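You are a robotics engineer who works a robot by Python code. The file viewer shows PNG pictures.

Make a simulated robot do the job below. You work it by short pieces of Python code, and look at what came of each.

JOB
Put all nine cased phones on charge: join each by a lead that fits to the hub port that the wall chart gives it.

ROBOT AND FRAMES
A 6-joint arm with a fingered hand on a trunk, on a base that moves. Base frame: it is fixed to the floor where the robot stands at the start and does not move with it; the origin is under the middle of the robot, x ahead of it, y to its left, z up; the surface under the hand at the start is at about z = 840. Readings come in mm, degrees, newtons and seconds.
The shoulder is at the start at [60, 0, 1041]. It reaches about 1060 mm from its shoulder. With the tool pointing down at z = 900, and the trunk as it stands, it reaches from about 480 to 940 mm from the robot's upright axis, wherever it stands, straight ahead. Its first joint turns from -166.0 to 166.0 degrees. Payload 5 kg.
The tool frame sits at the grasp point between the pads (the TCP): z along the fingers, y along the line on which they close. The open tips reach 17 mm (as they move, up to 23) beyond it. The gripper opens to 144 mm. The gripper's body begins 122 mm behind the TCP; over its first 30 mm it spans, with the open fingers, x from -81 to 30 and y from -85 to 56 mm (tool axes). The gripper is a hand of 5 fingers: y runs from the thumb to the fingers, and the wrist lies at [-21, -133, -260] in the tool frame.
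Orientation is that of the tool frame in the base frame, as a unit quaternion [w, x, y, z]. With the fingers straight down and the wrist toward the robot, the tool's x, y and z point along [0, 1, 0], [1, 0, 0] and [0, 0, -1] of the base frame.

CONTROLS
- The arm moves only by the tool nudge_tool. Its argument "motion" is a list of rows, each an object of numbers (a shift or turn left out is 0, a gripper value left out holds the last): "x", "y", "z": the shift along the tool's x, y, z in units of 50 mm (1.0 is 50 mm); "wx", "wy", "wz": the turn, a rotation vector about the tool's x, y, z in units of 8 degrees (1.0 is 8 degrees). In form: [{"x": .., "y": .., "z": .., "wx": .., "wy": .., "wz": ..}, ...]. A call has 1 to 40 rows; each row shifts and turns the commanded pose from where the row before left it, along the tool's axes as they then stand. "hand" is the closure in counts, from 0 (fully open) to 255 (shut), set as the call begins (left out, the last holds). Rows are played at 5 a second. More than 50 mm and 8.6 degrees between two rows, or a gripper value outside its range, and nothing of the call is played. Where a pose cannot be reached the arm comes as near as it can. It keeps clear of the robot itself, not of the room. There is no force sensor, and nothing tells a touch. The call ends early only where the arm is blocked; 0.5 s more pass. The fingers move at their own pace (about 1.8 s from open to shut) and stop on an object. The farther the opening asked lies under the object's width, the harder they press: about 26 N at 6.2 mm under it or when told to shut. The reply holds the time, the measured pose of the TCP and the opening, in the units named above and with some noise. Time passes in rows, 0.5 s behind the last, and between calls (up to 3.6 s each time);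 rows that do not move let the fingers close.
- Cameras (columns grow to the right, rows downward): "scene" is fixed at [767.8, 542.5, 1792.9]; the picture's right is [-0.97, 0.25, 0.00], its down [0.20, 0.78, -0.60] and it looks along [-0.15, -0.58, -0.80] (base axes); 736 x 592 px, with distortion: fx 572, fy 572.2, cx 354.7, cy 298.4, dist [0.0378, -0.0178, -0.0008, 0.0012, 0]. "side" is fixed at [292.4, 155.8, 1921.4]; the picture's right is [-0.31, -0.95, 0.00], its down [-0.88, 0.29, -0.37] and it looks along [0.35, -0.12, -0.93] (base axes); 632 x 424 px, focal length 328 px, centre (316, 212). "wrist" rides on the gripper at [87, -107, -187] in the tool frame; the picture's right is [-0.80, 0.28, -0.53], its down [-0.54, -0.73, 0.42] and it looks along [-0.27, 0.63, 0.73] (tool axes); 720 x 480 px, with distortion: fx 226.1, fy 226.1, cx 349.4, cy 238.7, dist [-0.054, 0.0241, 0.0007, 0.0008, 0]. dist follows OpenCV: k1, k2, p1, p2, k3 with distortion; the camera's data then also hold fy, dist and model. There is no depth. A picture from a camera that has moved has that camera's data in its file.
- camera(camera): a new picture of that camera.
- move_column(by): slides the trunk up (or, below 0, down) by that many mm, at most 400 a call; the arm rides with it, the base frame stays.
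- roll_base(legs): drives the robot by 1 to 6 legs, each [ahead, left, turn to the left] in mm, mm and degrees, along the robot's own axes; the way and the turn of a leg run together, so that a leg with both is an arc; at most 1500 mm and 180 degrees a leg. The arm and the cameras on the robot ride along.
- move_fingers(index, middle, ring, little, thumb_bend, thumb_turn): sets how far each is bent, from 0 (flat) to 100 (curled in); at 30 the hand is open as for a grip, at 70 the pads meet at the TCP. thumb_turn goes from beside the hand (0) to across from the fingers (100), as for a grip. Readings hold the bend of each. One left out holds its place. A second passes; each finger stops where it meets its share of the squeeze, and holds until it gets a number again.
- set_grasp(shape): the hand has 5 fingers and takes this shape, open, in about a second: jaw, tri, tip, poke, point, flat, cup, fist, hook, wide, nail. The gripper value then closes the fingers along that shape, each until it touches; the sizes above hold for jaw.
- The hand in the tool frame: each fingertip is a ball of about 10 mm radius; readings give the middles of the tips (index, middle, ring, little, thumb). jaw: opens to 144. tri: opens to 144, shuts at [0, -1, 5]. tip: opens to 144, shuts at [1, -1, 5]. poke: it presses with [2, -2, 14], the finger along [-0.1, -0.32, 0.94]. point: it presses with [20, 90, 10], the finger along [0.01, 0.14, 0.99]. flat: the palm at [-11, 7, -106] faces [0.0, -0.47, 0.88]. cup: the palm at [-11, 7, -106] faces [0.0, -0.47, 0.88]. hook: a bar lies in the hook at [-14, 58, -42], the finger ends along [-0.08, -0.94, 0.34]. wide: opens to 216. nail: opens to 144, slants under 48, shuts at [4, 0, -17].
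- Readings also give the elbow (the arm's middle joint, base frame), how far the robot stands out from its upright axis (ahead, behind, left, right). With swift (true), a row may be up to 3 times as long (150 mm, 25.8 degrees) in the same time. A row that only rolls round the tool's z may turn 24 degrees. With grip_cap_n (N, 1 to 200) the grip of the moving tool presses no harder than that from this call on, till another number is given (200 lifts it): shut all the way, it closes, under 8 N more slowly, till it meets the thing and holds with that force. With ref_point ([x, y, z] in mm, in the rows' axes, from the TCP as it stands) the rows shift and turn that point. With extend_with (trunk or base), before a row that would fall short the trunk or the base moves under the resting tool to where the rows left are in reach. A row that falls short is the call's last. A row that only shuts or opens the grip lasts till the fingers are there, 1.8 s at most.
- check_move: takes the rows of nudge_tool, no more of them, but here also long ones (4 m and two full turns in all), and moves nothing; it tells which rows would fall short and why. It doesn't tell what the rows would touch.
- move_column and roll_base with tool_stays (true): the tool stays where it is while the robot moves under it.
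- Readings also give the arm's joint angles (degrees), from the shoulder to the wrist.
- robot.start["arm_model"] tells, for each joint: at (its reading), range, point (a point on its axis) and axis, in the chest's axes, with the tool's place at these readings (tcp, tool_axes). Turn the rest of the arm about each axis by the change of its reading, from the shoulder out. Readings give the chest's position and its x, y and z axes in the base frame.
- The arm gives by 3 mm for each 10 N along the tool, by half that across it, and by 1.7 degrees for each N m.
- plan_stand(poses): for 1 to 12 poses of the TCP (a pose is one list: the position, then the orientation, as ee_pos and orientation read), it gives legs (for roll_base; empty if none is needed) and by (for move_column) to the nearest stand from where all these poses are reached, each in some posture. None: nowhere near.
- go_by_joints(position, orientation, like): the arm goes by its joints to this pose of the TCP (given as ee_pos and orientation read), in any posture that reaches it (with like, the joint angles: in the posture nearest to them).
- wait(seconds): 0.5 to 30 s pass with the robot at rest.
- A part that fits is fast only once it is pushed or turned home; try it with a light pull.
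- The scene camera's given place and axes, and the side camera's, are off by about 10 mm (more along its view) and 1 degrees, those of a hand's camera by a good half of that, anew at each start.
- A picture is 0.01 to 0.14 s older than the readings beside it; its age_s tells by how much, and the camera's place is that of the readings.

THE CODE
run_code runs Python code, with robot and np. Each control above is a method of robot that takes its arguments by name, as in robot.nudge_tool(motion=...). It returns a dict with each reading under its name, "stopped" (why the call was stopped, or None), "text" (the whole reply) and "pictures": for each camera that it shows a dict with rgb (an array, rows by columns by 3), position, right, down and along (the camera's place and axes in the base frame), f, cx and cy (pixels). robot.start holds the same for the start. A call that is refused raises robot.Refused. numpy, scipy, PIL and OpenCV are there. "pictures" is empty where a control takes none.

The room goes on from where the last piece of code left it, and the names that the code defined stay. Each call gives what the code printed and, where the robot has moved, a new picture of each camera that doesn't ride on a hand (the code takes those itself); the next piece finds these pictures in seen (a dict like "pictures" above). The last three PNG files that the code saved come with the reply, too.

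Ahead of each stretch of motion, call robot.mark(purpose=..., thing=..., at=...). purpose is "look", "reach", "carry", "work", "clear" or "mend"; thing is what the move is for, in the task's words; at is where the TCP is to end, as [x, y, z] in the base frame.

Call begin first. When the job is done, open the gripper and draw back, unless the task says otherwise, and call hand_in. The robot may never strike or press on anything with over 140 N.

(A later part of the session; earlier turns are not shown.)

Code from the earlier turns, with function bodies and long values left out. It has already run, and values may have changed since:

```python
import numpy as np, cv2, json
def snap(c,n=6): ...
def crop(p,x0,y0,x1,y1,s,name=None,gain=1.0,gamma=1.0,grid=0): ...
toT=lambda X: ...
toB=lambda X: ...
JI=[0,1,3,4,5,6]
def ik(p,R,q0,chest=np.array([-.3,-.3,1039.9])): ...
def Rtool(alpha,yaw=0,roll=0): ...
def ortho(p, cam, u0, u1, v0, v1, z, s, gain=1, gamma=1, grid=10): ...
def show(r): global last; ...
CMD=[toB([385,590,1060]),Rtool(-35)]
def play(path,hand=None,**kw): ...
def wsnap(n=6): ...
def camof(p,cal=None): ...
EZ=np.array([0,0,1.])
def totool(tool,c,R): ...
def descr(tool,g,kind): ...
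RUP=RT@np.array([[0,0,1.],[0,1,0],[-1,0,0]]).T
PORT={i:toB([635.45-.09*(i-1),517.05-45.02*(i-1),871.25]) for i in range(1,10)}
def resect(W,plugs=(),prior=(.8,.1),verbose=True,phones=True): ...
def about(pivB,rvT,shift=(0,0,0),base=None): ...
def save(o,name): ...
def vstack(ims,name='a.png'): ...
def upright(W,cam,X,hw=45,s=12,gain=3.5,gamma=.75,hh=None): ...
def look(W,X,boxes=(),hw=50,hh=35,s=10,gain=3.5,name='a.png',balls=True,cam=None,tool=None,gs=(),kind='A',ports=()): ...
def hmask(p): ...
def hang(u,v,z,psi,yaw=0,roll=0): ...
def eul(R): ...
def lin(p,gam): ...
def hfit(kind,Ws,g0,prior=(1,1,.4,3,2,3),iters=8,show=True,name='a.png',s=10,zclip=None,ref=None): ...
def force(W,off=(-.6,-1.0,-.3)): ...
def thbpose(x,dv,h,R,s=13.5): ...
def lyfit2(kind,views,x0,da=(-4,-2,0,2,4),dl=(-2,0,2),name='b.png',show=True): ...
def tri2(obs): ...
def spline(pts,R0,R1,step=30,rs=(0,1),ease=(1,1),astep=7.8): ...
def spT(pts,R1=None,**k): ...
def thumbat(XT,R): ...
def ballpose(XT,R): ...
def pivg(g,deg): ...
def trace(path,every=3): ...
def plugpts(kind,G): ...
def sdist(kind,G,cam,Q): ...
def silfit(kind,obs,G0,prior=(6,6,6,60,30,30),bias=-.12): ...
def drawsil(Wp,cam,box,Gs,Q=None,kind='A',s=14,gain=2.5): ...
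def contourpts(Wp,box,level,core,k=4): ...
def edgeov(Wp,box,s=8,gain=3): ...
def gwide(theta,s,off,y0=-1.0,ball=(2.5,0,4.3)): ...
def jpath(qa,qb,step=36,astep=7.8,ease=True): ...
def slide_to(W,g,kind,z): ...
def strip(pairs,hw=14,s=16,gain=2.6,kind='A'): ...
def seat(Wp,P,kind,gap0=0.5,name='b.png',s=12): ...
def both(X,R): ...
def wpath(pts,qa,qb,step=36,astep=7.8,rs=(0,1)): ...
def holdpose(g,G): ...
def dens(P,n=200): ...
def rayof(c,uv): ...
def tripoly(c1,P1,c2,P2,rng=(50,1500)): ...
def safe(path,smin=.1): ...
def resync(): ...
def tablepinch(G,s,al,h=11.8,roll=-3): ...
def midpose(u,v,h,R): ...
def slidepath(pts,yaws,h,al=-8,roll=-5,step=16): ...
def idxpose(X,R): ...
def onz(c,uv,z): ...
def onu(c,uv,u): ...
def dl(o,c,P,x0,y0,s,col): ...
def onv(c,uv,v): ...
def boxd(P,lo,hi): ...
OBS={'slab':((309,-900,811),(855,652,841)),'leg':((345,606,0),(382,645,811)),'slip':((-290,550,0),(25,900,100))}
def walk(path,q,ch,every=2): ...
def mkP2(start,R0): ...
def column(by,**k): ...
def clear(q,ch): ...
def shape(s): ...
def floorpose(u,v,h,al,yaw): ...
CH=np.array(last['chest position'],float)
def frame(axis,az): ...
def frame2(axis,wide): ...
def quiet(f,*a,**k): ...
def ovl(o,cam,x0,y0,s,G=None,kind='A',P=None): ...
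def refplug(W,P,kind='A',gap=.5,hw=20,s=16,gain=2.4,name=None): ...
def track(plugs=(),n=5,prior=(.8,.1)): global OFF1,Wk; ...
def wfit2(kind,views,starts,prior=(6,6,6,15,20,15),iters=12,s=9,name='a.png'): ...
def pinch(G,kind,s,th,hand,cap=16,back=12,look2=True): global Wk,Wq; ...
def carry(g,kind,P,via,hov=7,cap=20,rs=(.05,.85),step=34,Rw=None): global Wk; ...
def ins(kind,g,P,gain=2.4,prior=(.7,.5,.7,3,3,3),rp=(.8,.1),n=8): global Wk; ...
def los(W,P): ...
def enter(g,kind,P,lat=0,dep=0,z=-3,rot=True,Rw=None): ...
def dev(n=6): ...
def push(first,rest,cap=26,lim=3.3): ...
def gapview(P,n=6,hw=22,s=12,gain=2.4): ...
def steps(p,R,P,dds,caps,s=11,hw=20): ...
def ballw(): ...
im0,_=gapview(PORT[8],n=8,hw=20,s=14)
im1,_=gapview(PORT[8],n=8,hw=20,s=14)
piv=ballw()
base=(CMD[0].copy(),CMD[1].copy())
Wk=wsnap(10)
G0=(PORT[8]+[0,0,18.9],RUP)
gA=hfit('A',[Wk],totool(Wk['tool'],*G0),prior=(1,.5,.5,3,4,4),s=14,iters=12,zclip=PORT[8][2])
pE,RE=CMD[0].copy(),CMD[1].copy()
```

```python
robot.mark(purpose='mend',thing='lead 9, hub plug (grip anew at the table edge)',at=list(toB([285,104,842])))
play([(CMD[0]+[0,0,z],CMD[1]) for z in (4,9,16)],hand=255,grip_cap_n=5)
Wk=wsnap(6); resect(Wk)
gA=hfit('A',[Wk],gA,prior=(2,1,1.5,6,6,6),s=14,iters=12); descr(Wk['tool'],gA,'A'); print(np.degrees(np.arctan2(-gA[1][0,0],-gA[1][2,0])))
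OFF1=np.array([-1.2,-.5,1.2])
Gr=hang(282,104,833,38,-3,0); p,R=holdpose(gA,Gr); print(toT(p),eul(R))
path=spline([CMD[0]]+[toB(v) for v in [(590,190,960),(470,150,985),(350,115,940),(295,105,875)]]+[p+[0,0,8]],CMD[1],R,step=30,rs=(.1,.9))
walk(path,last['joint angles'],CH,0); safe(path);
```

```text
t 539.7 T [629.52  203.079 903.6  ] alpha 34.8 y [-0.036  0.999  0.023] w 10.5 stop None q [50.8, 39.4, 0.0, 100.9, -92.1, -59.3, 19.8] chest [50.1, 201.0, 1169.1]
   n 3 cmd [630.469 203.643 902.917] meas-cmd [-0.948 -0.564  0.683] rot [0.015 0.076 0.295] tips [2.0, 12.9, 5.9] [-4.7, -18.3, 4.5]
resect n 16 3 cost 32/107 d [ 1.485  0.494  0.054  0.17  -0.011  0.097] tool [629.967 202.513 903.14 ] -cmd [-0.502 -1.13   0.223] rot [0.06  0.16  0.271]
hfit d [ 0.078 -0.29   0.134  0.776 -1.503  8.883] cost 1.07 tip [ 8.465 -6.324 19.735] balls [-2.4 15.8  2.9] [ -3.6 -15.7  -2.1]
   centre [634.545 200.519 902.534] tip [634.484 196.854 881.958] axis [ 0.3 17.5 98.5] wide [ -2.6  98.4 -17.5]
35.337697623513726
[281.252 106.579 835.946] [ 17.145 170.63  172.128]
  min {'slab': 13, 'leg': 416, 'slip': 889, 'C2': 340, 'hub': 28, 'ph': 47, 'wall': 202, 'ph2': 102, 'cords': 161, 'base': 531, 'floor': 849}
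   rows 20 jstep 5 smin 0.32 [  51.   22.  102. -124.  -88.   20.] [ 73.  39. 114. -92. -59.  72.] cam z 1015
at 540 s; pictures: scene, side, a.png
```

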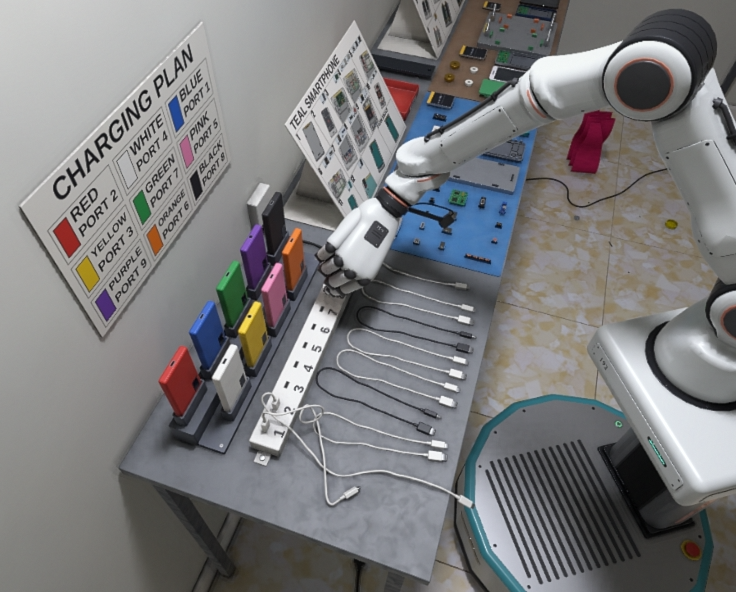

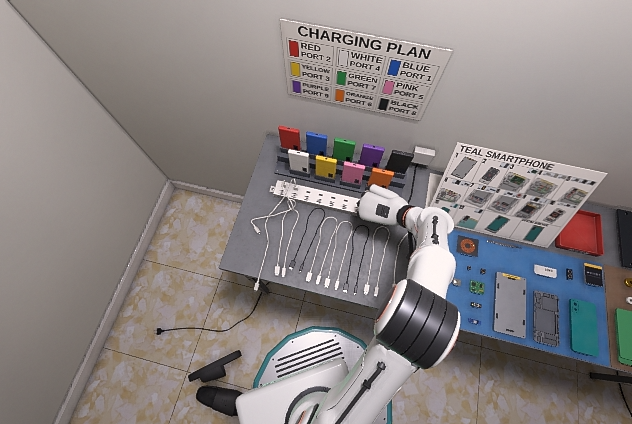

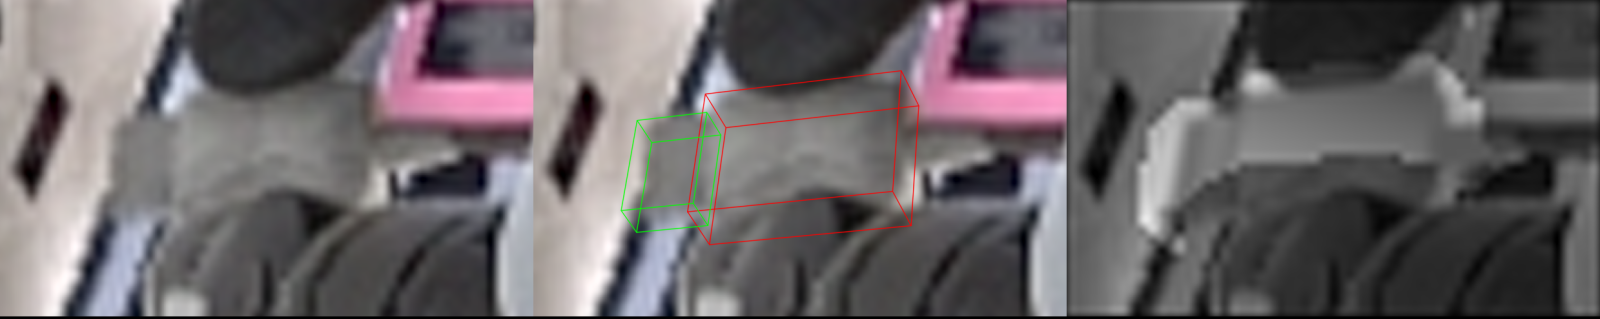

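```python
R=Rtool(-18,-3); p=toB([284,105,834])
path=spline([CMD[0]]+[toB(v) for v in [(590,190,960),(470,150,985),(350,115,935),(293,105,868)]]+[p],CMD[1],R,step=28,rs=(.1,.9))
play(safe(path),hand=255,grip_cap_n=6)
REF=('C8','A8','C7','A7'); track(REF,n=6); Sk=snap('scene',6); cS=camof(Sk)
look(Wk,toB([300,100,845]),hw=70,hh=45,s=8,gain=2.2,tool=Wk['tool'],cam=Wk['camr'],name='b.png');
save(ortho(Sk,cS,260,700,0,300,843,3,grid=20),'a.png')
```

```text
rows 22 jstep 5 smin 0.32 [  51.   21.  102. -133.  -84.   20.] [ 66.  39. 114. -92. -59.  73.] cam z 1014
t 545.1 T [284.941 104.467 835.1  ] alpha -18.2 y [ 0.048  0.999 -0.001] w 10.4 stop None q [66.2, 38.4, 0.0, 114.0, -133.0, -75.9, 67.9] chest [49.7, 201.7, 1169.0]
   n 22 cmd [284. 105. 834.] meas-cmd [ 0.941 -0.533  1.1  ] rot [-0.043  0.237  0.275] tips [2.0, 12.9, 5.9] [-4.7, -18.3, 4.5]
resect n 18 5 cost 13/105 d [ 0.369 -0.314 -0.173 -0.058 -0.019  0.019] tool [284.112 104.222 835.2  ] -cmd [ 0.112 -0.778  1.2  ] rot [-0.114  0.13   0.147]
at 545 s; pictures: scene, side, b.png, a.png
```

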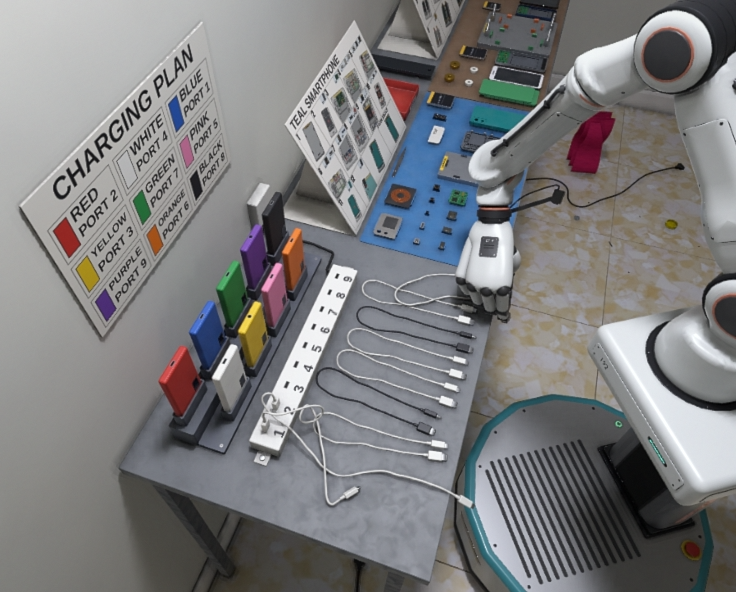

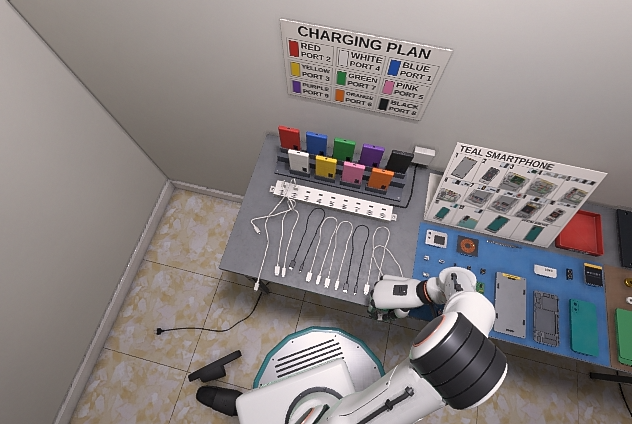

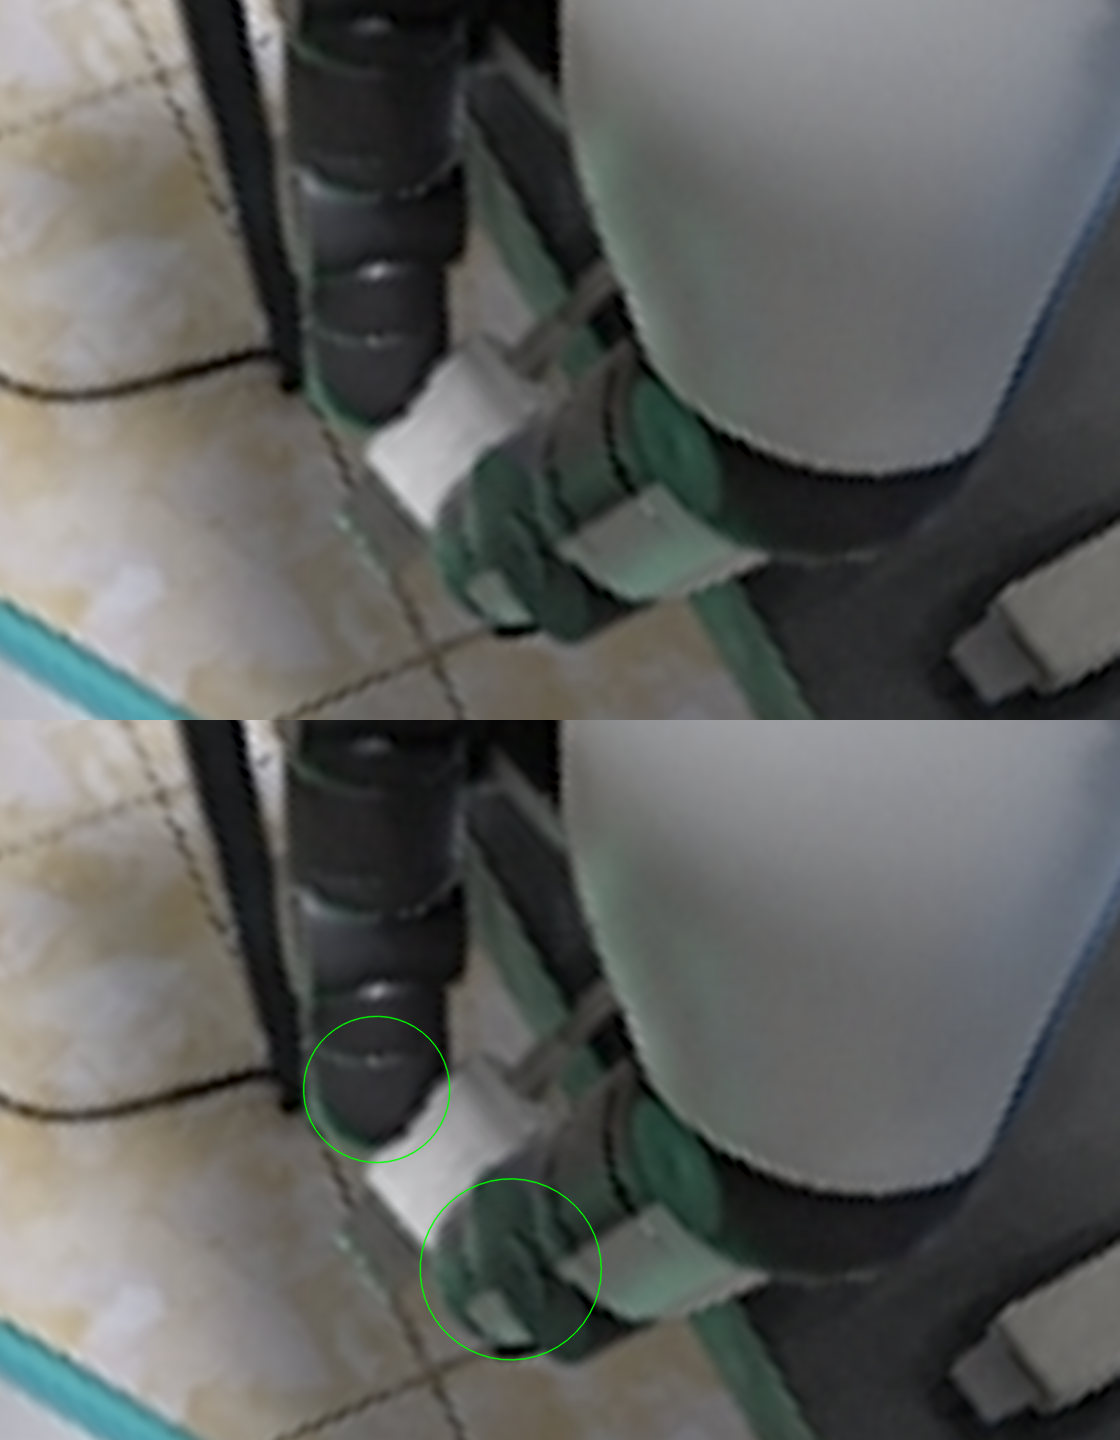

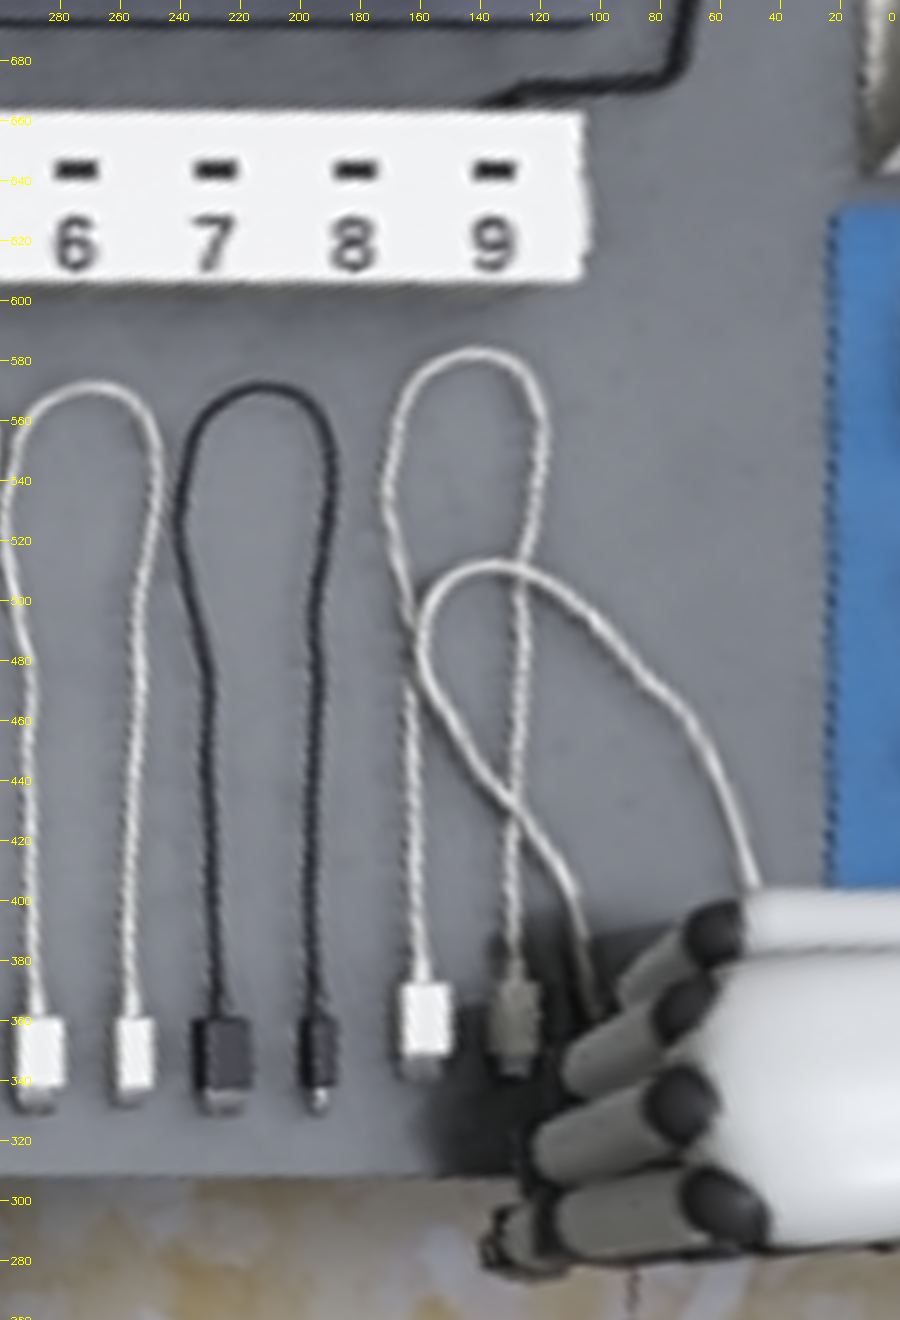

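```python
play([(CMD[0]+[0,0,-1],CMD[1])]*3,hand=208)
track(REF,n=8); Sk=snap('scene',8); Dk=snap('side',8); cS=camof(Sk); cD=camof(Dk)
look(Wk,toB([290,103,838]),hw=45,hh=35,s=11,gain=2.4,tool=Wk['tool'],cam=Wk['camr'],name='b.png');
save(np.hstack([crop(Sk,485,295,525,335,16),crop(Dk,365,300,397,332,20)]),'a.png')
```

```text
t 546.2 T [284.186 106.003 833.7  ] alpha -18.1 y [ 0.048  0.999 -0.   ] w 28.3 stop None q [66.2, 38.5, 0.0, 114.0, -133.0, -75.7, 67.7] chest [49.7, 201.7, 1169.0]
   n 3 cmd [284. 105. 833.] meas-cmd [0.186 1.003 0.7  ] rot [-0.014  0.127  0.27 ] tips [1.0, 22.7, 5.1] [-2.1, -24.6, 4.3]
resect n 18 4 cost 13/104 d [ 0.018 -0.434  0.928 -0.123 -0.013 -0.067] tool [284.085 104.792 834.022] -cmd [ 0.085 -0.208  1.022] rot [-0.109  0.143  0.149]
at 547 s; pictures: scene, side, b.png, a.png
```

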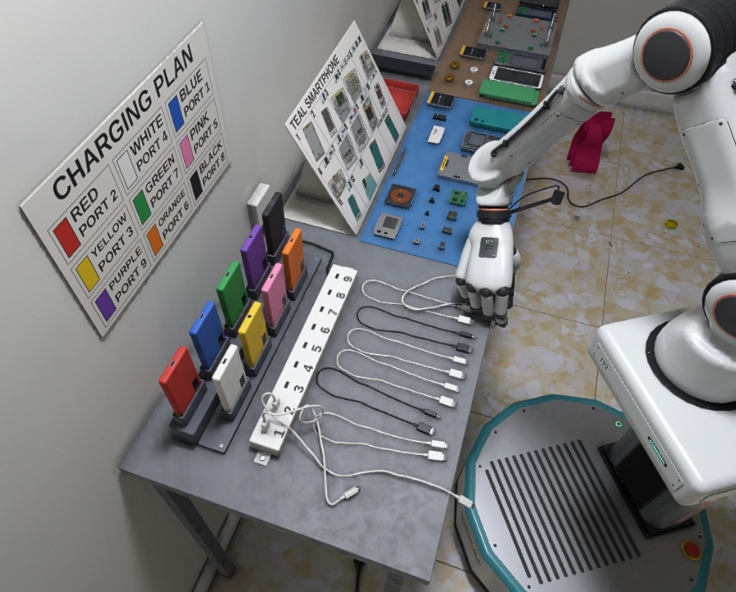

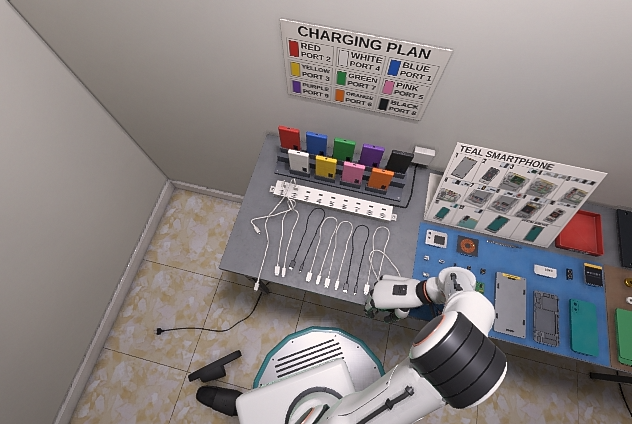

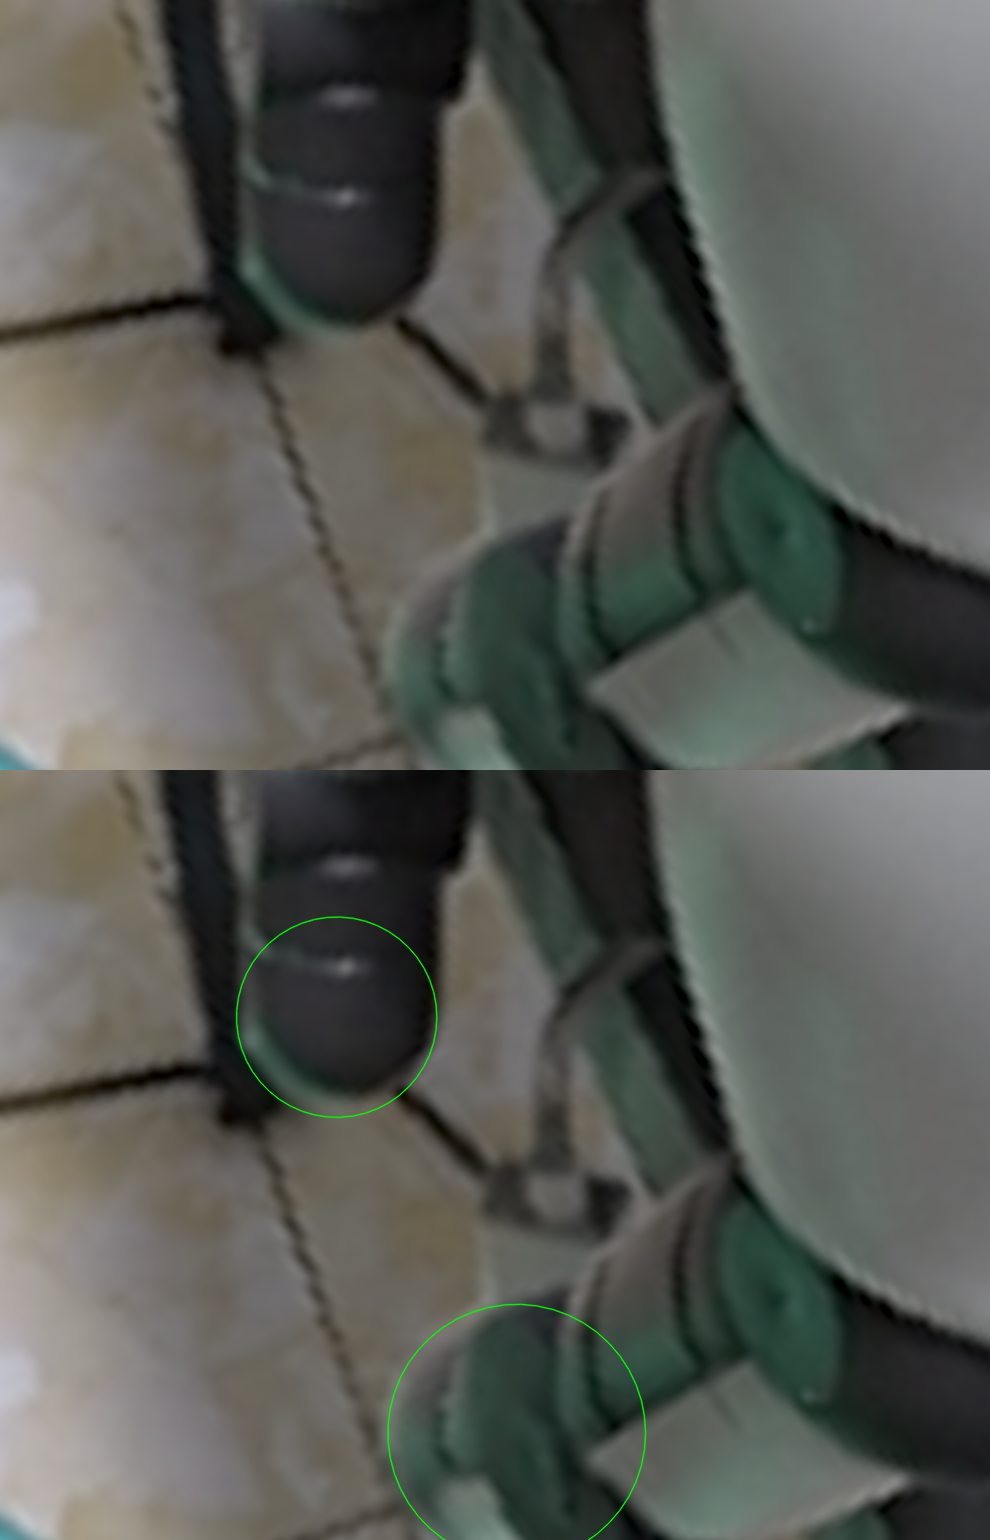

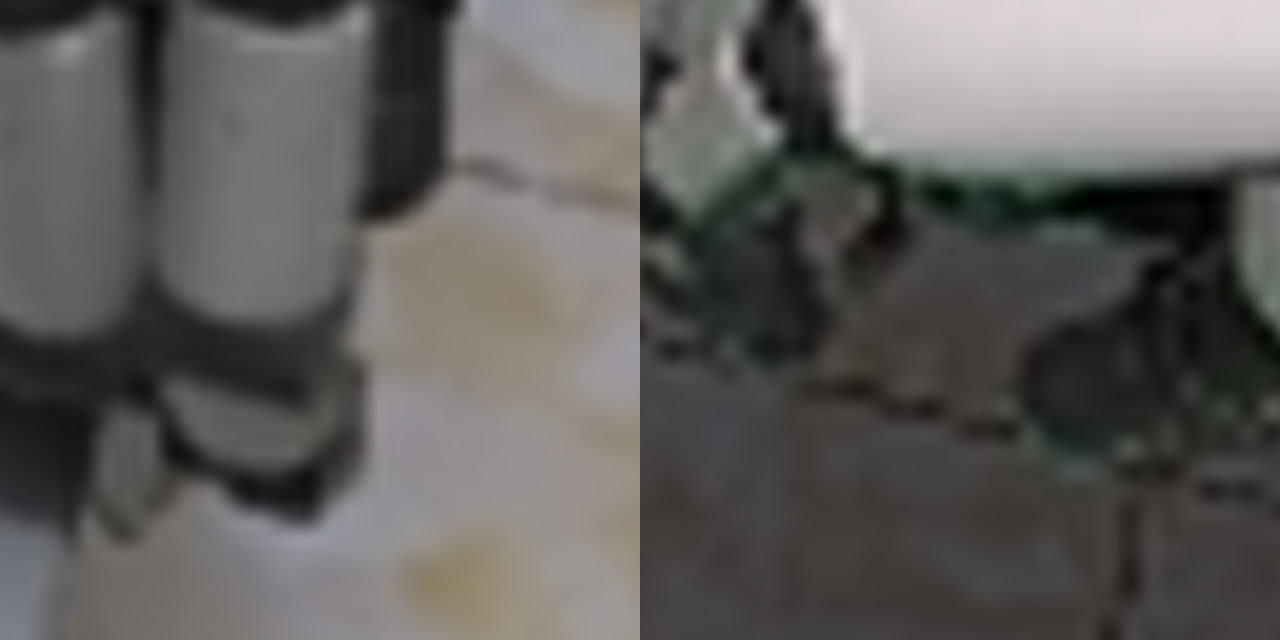

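```python
c=Wk['camr']; print(toT(c.pos))
o,pr,sc=upright(Wk,c,toB([290,103,838]),hw=45,hh=35,s=11)
def unpr(W,X,hw,hh,s,xy):
    cam=W['camr']; a=X-cam.pos; a/=np.linalg.norm(a); rt=np.cross(a,EZ); rt/=np.linalg.norm(rt); dn=np.cross(a,rt)
    return cam.proj(X+(xy[0]/s-hw)*rt+(xy[1]/s-hh)*dn)
uv=unpr(Wk,toB([290,103,838]),45,35,11,(558,428)); print(uv)
for z in (825,815,805,795): print(onz(c,uv,z).round(1), cS.proj(toB(onz(c,uv,z))).round(1))
print('edge contact',onz(c,unpr(Wk,toB([290,103,838]),45,35,11,(610,195)),843))
for yaw,al in [(-28,42),(-28,30),(-28,20),(-10,35),(62,35),(45,35)]:
    R=Rtool(al,yaw); q,e,s=ik(toB([298,120,795]),R,np.array([60,30,0,130,-110,-60,40.]),CH); print(yaw,al,q[JI].round(),'s%.2f'%s,{k:int(v) for k,v in clear(q,CH).items() if v<80})
for al in (35,45): print(both(toT(PORT[8])+[0,0,22],Rtool(al,-90)))
```

```text
[ 249.502   -5.063 1039.197]
[362.581 293.441]
[296.6 103.4 825. ] [497.9 311.9]
[298.8 108.5 815. ] [495.5 316.3]
[301.  113.5 805. ] [493.  320.6]
[303.2 118.6 795. ] [490.6 324.9]
edge contact [306.084 115.571 843.   ]
-28 42 [ 87.  41. 154. -46. -69. -54.] s0.27 {'slab': -9}
-28 30 [ 82.  33. 151. -59. -55. -35.] s0.26 {'slab': -14}
-28 20 [ 79.  30. 146. -75. -48. -14.] s0.25 {'slab': -14}
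-10 35 [ 86.  36. 145. -80. -57. -35.] s0.30 {'slab': 0}
62 35 [  71.   46.  112. -135.  -82.  -15.] s0.40 {'slab': -20}
45 35 [  76.   43.  119. -127.  -75.  -16.] s0.41 {'slab': -20}
[  22   38  105 -101   40   67] s0.23 | [  22   38  105 -101   40   67] s0.23
[  18   42  102 -106   52   63] s0.29 | [  18   42  102 -106   52   63] s0.29
at 547 s; pictures: none, as the robot has not moved
```

```python
print(last['robot x, y, heading'],last['stands out'],toT(np.r_[last['robot x, y, heading'][:2],0]))
for uv in [(248,403),(243,415),(240,392),(240,353)]: print(onz(cD,uv,25).round())
vstack([ortho(Dk,cD,-350,450,-400,800,0,1.0,grid=100,gain=1.3),ortho(Sk,cS,-600,400,-700,700,0,.9,grid=100,gain=1.3)])
for dB in [(0,0),(-80,-50),(-100,-100),(-60,-150)]:
    ch=CH+toB([dB[0],dB[1],0]); o=[]
    for X,R,sd in [((300,112,797),Rtool(50,-28),[60,30,0,130,-60,-60,-40.]),(toT(PORT[8])+[0,0,22],Rtool(50,-90),[20,40,0,100,80,-50,-110.]),(toT(PORT[3])+[0,0,22],Rtool(45,-90),[0,50,0,80,110,-70,-110.]),(toT(PORT[3])+[0,0,22],Rtool(45,0),[20,40,0,100,-60,-50,-10.]),((769,525,1050),Rtool(45,0),[20,40,0,100,-60,-50,-10.]),((769,431,1050),Rtool(45,-90),[0,50,0,80,110,-70,-110.])]:
        q,e,s=ik(toB(X),R,np.array(sd),ch); o.append('%s s%.2f'%(q[JI].round().astype(int),s))
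    print(dB,*o,sep='\n    ')
```

```text
[48.6, 202.5, -0.5] [365.0, 319.0, 319.0, 499.0] [-69.147 196.435   0.   ]
[-199.  540.   25.]
[-255.  548.   25.]
[-162.  595.   25.]
[ 12. 655.  25.]
(0, 0)
    [ 92  48 154 -43 -79 -63] s0.27
    [ 16  45 101 103 -58 -89] s0.31
    [ -2  54  79 129 -70 -96] s0.32
    [ 26  37 112 -53 -42 -15] s0.24
    [  18   41   78 -102  -32   42] s0.18
    [   3   66   33  147  -84 -127] s0.13
(-80, -50)
    [ 63  46 151 -17 -85 -52] s0.26
    [  14   55   79  114  -60 -102] s0.29
    [  -2   71   47  139  -77 -110] s0.20
    [ 22  46  94 -63 -35  -3] s0.20
    [  16   59   47 -121  -38   69] s0.16
    [   3   79   11  153  -87 -135] s0.07
(-100, -100)
    [ 48  46 151  -2 -88 -47] s0.25
    [  10   61   69  121  -64 -107] s0.28
    [  -4   90   11  150  -90 -119] s0.07
    [ 17  50  87 -66 -31   2] s0.17
    [  13   76   15 -133  -49   91] s0.02
    [   1   79   11  153  -86 -135] s0.07
(-60, -150)
    [  33   50  156   17 -101  -39] s0.19
    [   5   58   73  124  -69 -102] s0.30
    [  -9   89   12  152  -94 -114] s0.07
    [ 12  47  92 -54 -28  -8] s0.16
    [   8   64   37 -134  -36   84] s0.13
    [  -3   79   11  154  -91 -130] s0.07
at 547 s; pictures: a.png
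```

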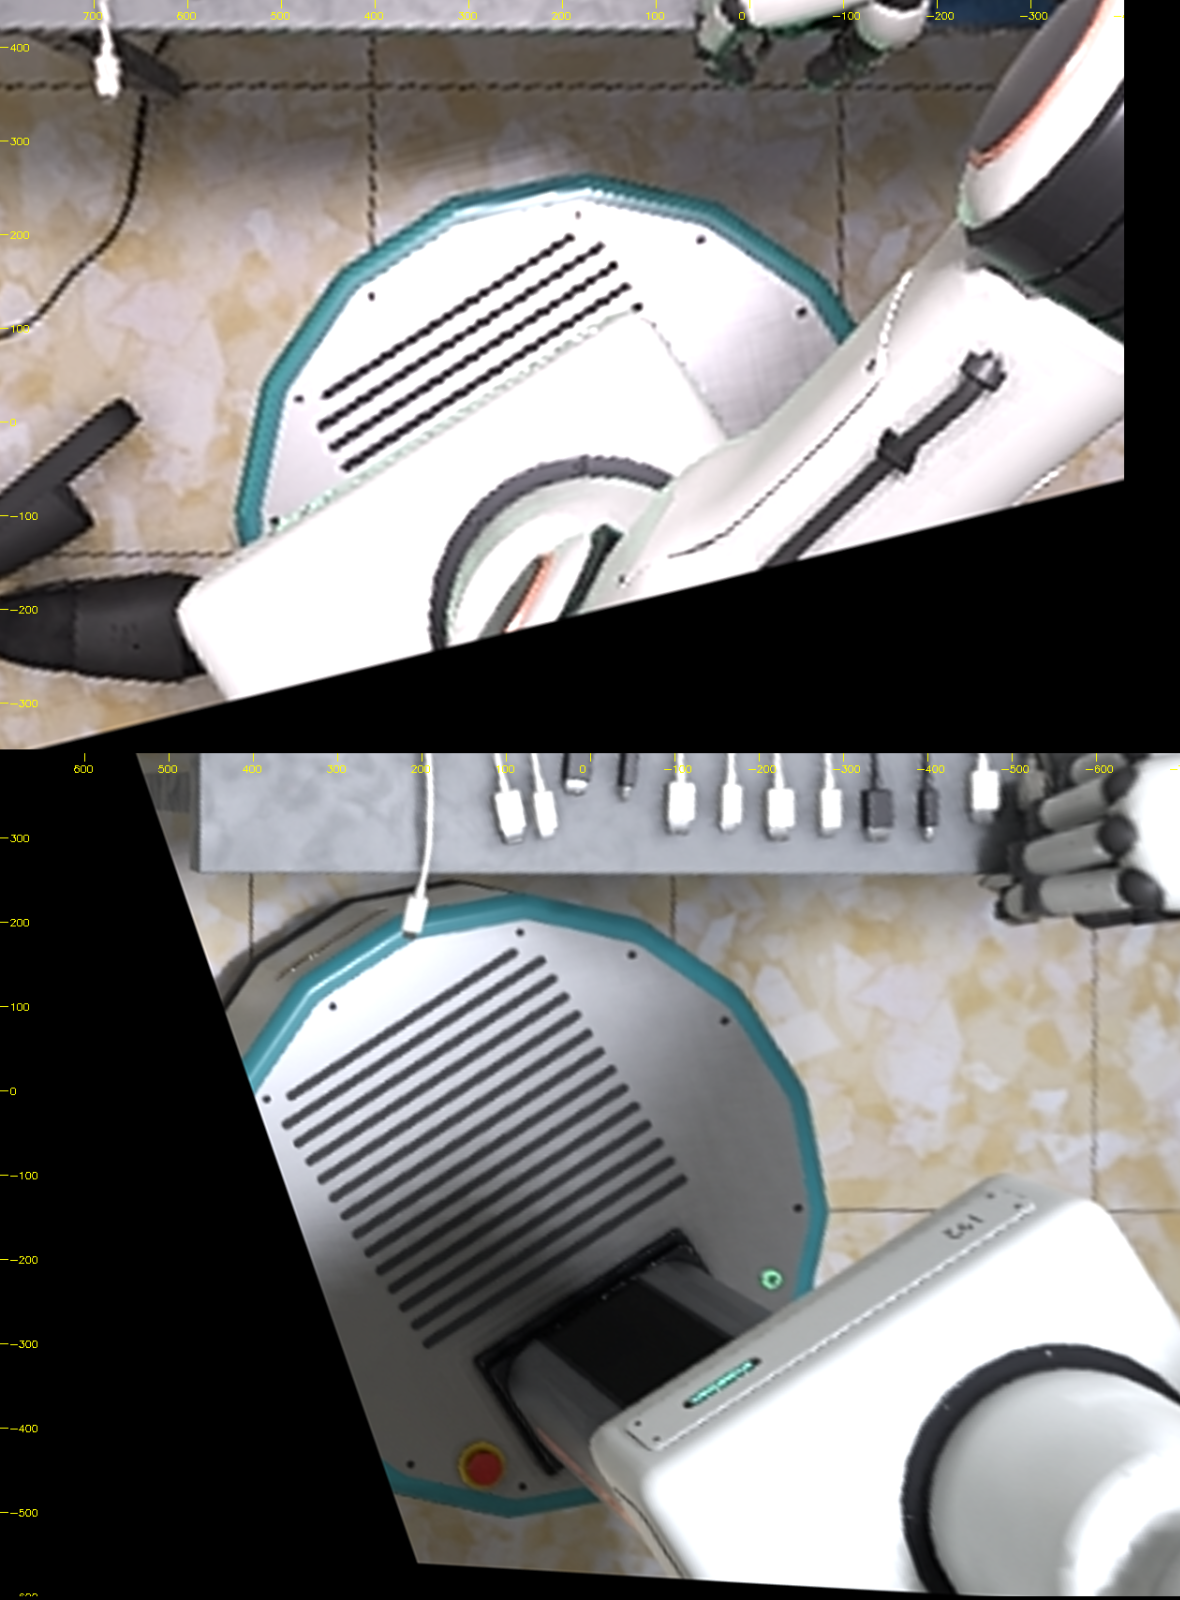

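```python
OBS.pop('C2',None)
path=spT([(272,108,832),(266,112,818)],Rtool(22,0),step=10)
walk(path,last['joint angles'],CH,2)
robot.mark(purpose='reach',thing='lead 9, its hub plug',at=list(toB([297,113,802])))
play(safe(path),hand=196)
track(REF,n=10); Sk=snap('scene',10); cS=camof(Sk)
look(Wk,toB([298,113,802]),hw=45,hh=35,s=11,gain=3.2,tool=Wk['tool'],cam=Wk['camr'],name='b.png');
save(crop(Sk,475,300,525,340,16,gain=1.3),'a.png')
```

```text
0 [282. 105. 833.] [  67.   37.  116. -133.  -74.   64.] e0.00 s0.42 st4 {'slab': 13}
   2 [274. 107. 833.] [  71.   32.  124. -129.  -66.   47.] e0.00 s0.42 st10 {'slab': 20}
   4 [268. 110. 827.] [  77.   28.  134. -121.  -58.   21.] e0.00 s0.39 st14 {'slab': 26}
   6 [266. 112. 820.] [  82.   28.  139. -112.  -56.    1.] e0.00 s0.36 st9 {'slab': 28}
   7 [266. 112. 818.] [  84.   28.  140. -110.  -56.   -4.] e0.00 s0.35 st5 {'slab': 29}
  min {'slab': 13, 'leg': 437, 'slip': 858, 'hub': 213, 'ph': 300, 'wall': 427, 'ph2': 355, 'cords': 306, 'base': 504, 'floor': 825}
   rows 8 jstep 14 smin 0.35 [  67.   28.  116. -133.  -73.   -5.] [  83.   37.  140. -109.  -56.   64.] cam z 959
t 549.1 T [265.002 112.651 819.4  ] alpha 21.8 y [0.006 1.    0.   ] w 35.5 stop None q [83.3, 28.2, 0.0, 140.0, -109.4, -56.0, -4.2] chest [48.5, 202.1, 1168.2]
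   n 8 cmd [266. 112. 818.] meas-cmd [-0.998  0.651  1.4  ] rot [ 0.006  0.226 -0.364] tips [0.2, 25.7, 5.3] [0.1, -27.9, 4.9]
resect n 18 4 cost 23/76 d [-0.016 -0.229  0.164  0.027 -0.015  0.009] tool [265.331 111.168 819.578] -cmd [-0.669 -0.832  1.578] rot [ 0.017  0.192 -0.269]
at 549 s; pictures: scene, side, b.png, a.png
```

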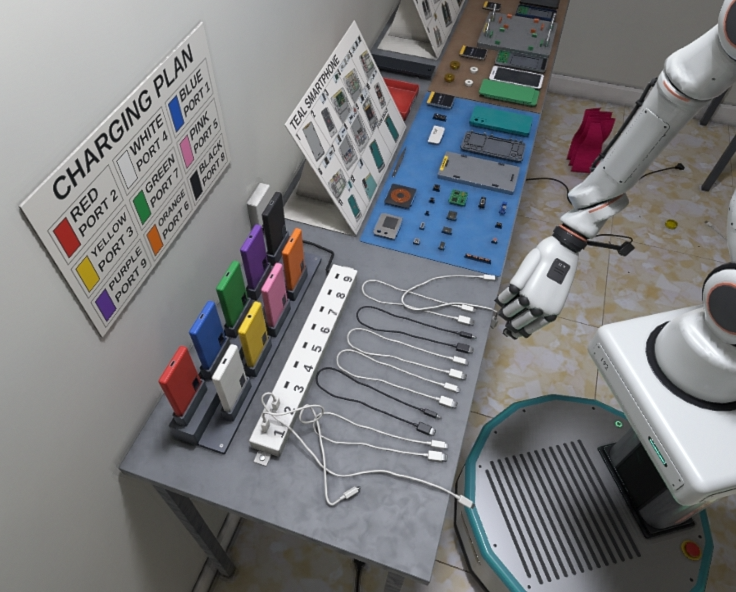

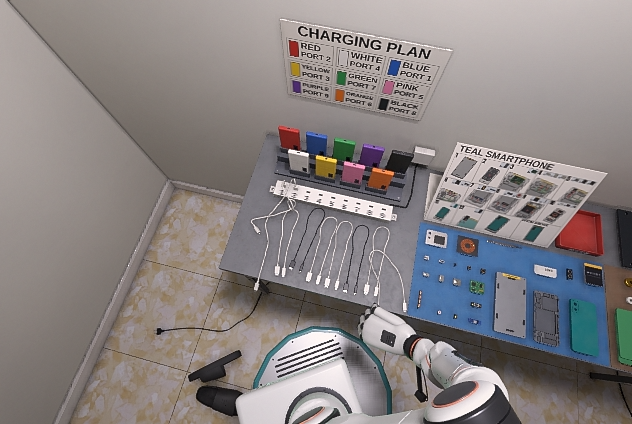

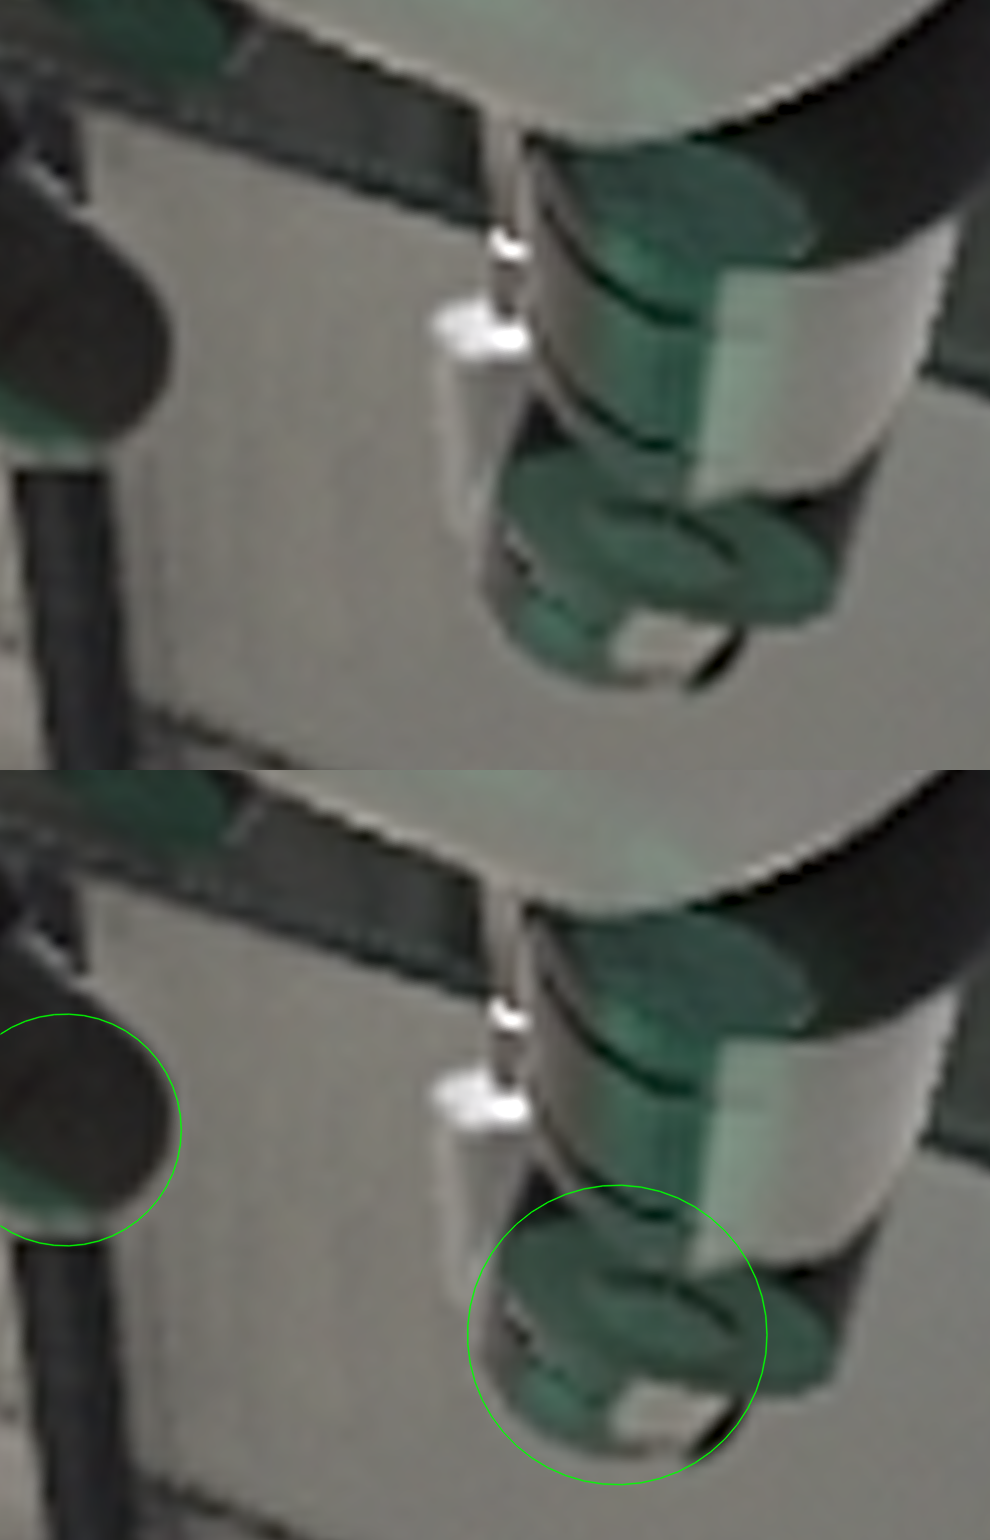

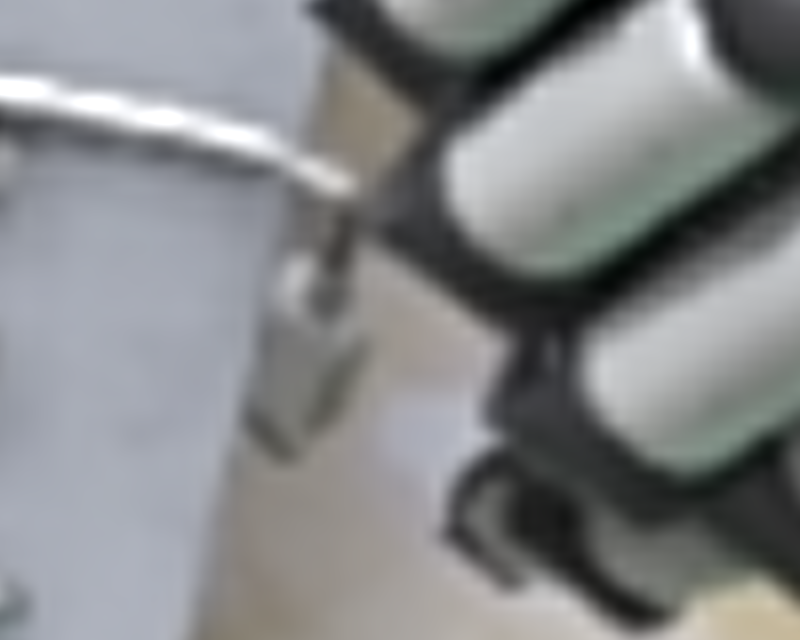

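```python
uv=unpr(Wk,toB([298,113,802]),45,35,11,(508,335))
X,e=tri2([(Wk['camr'],uv),(cS,(475+322/16,300+305/16))]); print(X,e)
Wprev=[l for l in [globals().get('Wq')]]
GA=wfit2('A',[(Wk,Wk['camr']),(Sk,cS)],[(toB(X+[0,0,-12]),frame((0,0,1),-27)),(toB(X+[0,-1,-12]),frame((0.05,.12,1),-27))],prior=(3,3,3,8,8,8),iters=8,s=12)
print('axis',toT(GA[1][:,0]).round(2),'wide',toT(GA[1][:,1]).round(2))
```

```text
[297.581 111.128 808.588] [array([0.1, 0.2]), array([0.1, 0.1])]
  fit c [298.6 110.6 799.1] psi,yaw,roll [  86.2   69.7 -178.8] cost 2.63
  fit c [298.4 109.6 796.9] psi,yaw,roll [ 84.2  84.4 162.4] cost 2.74
axis [0.02 0.06 1.  ] wide [ 0.95 -0.33 -0.  ]
at 549 s; pictures: a.png
```

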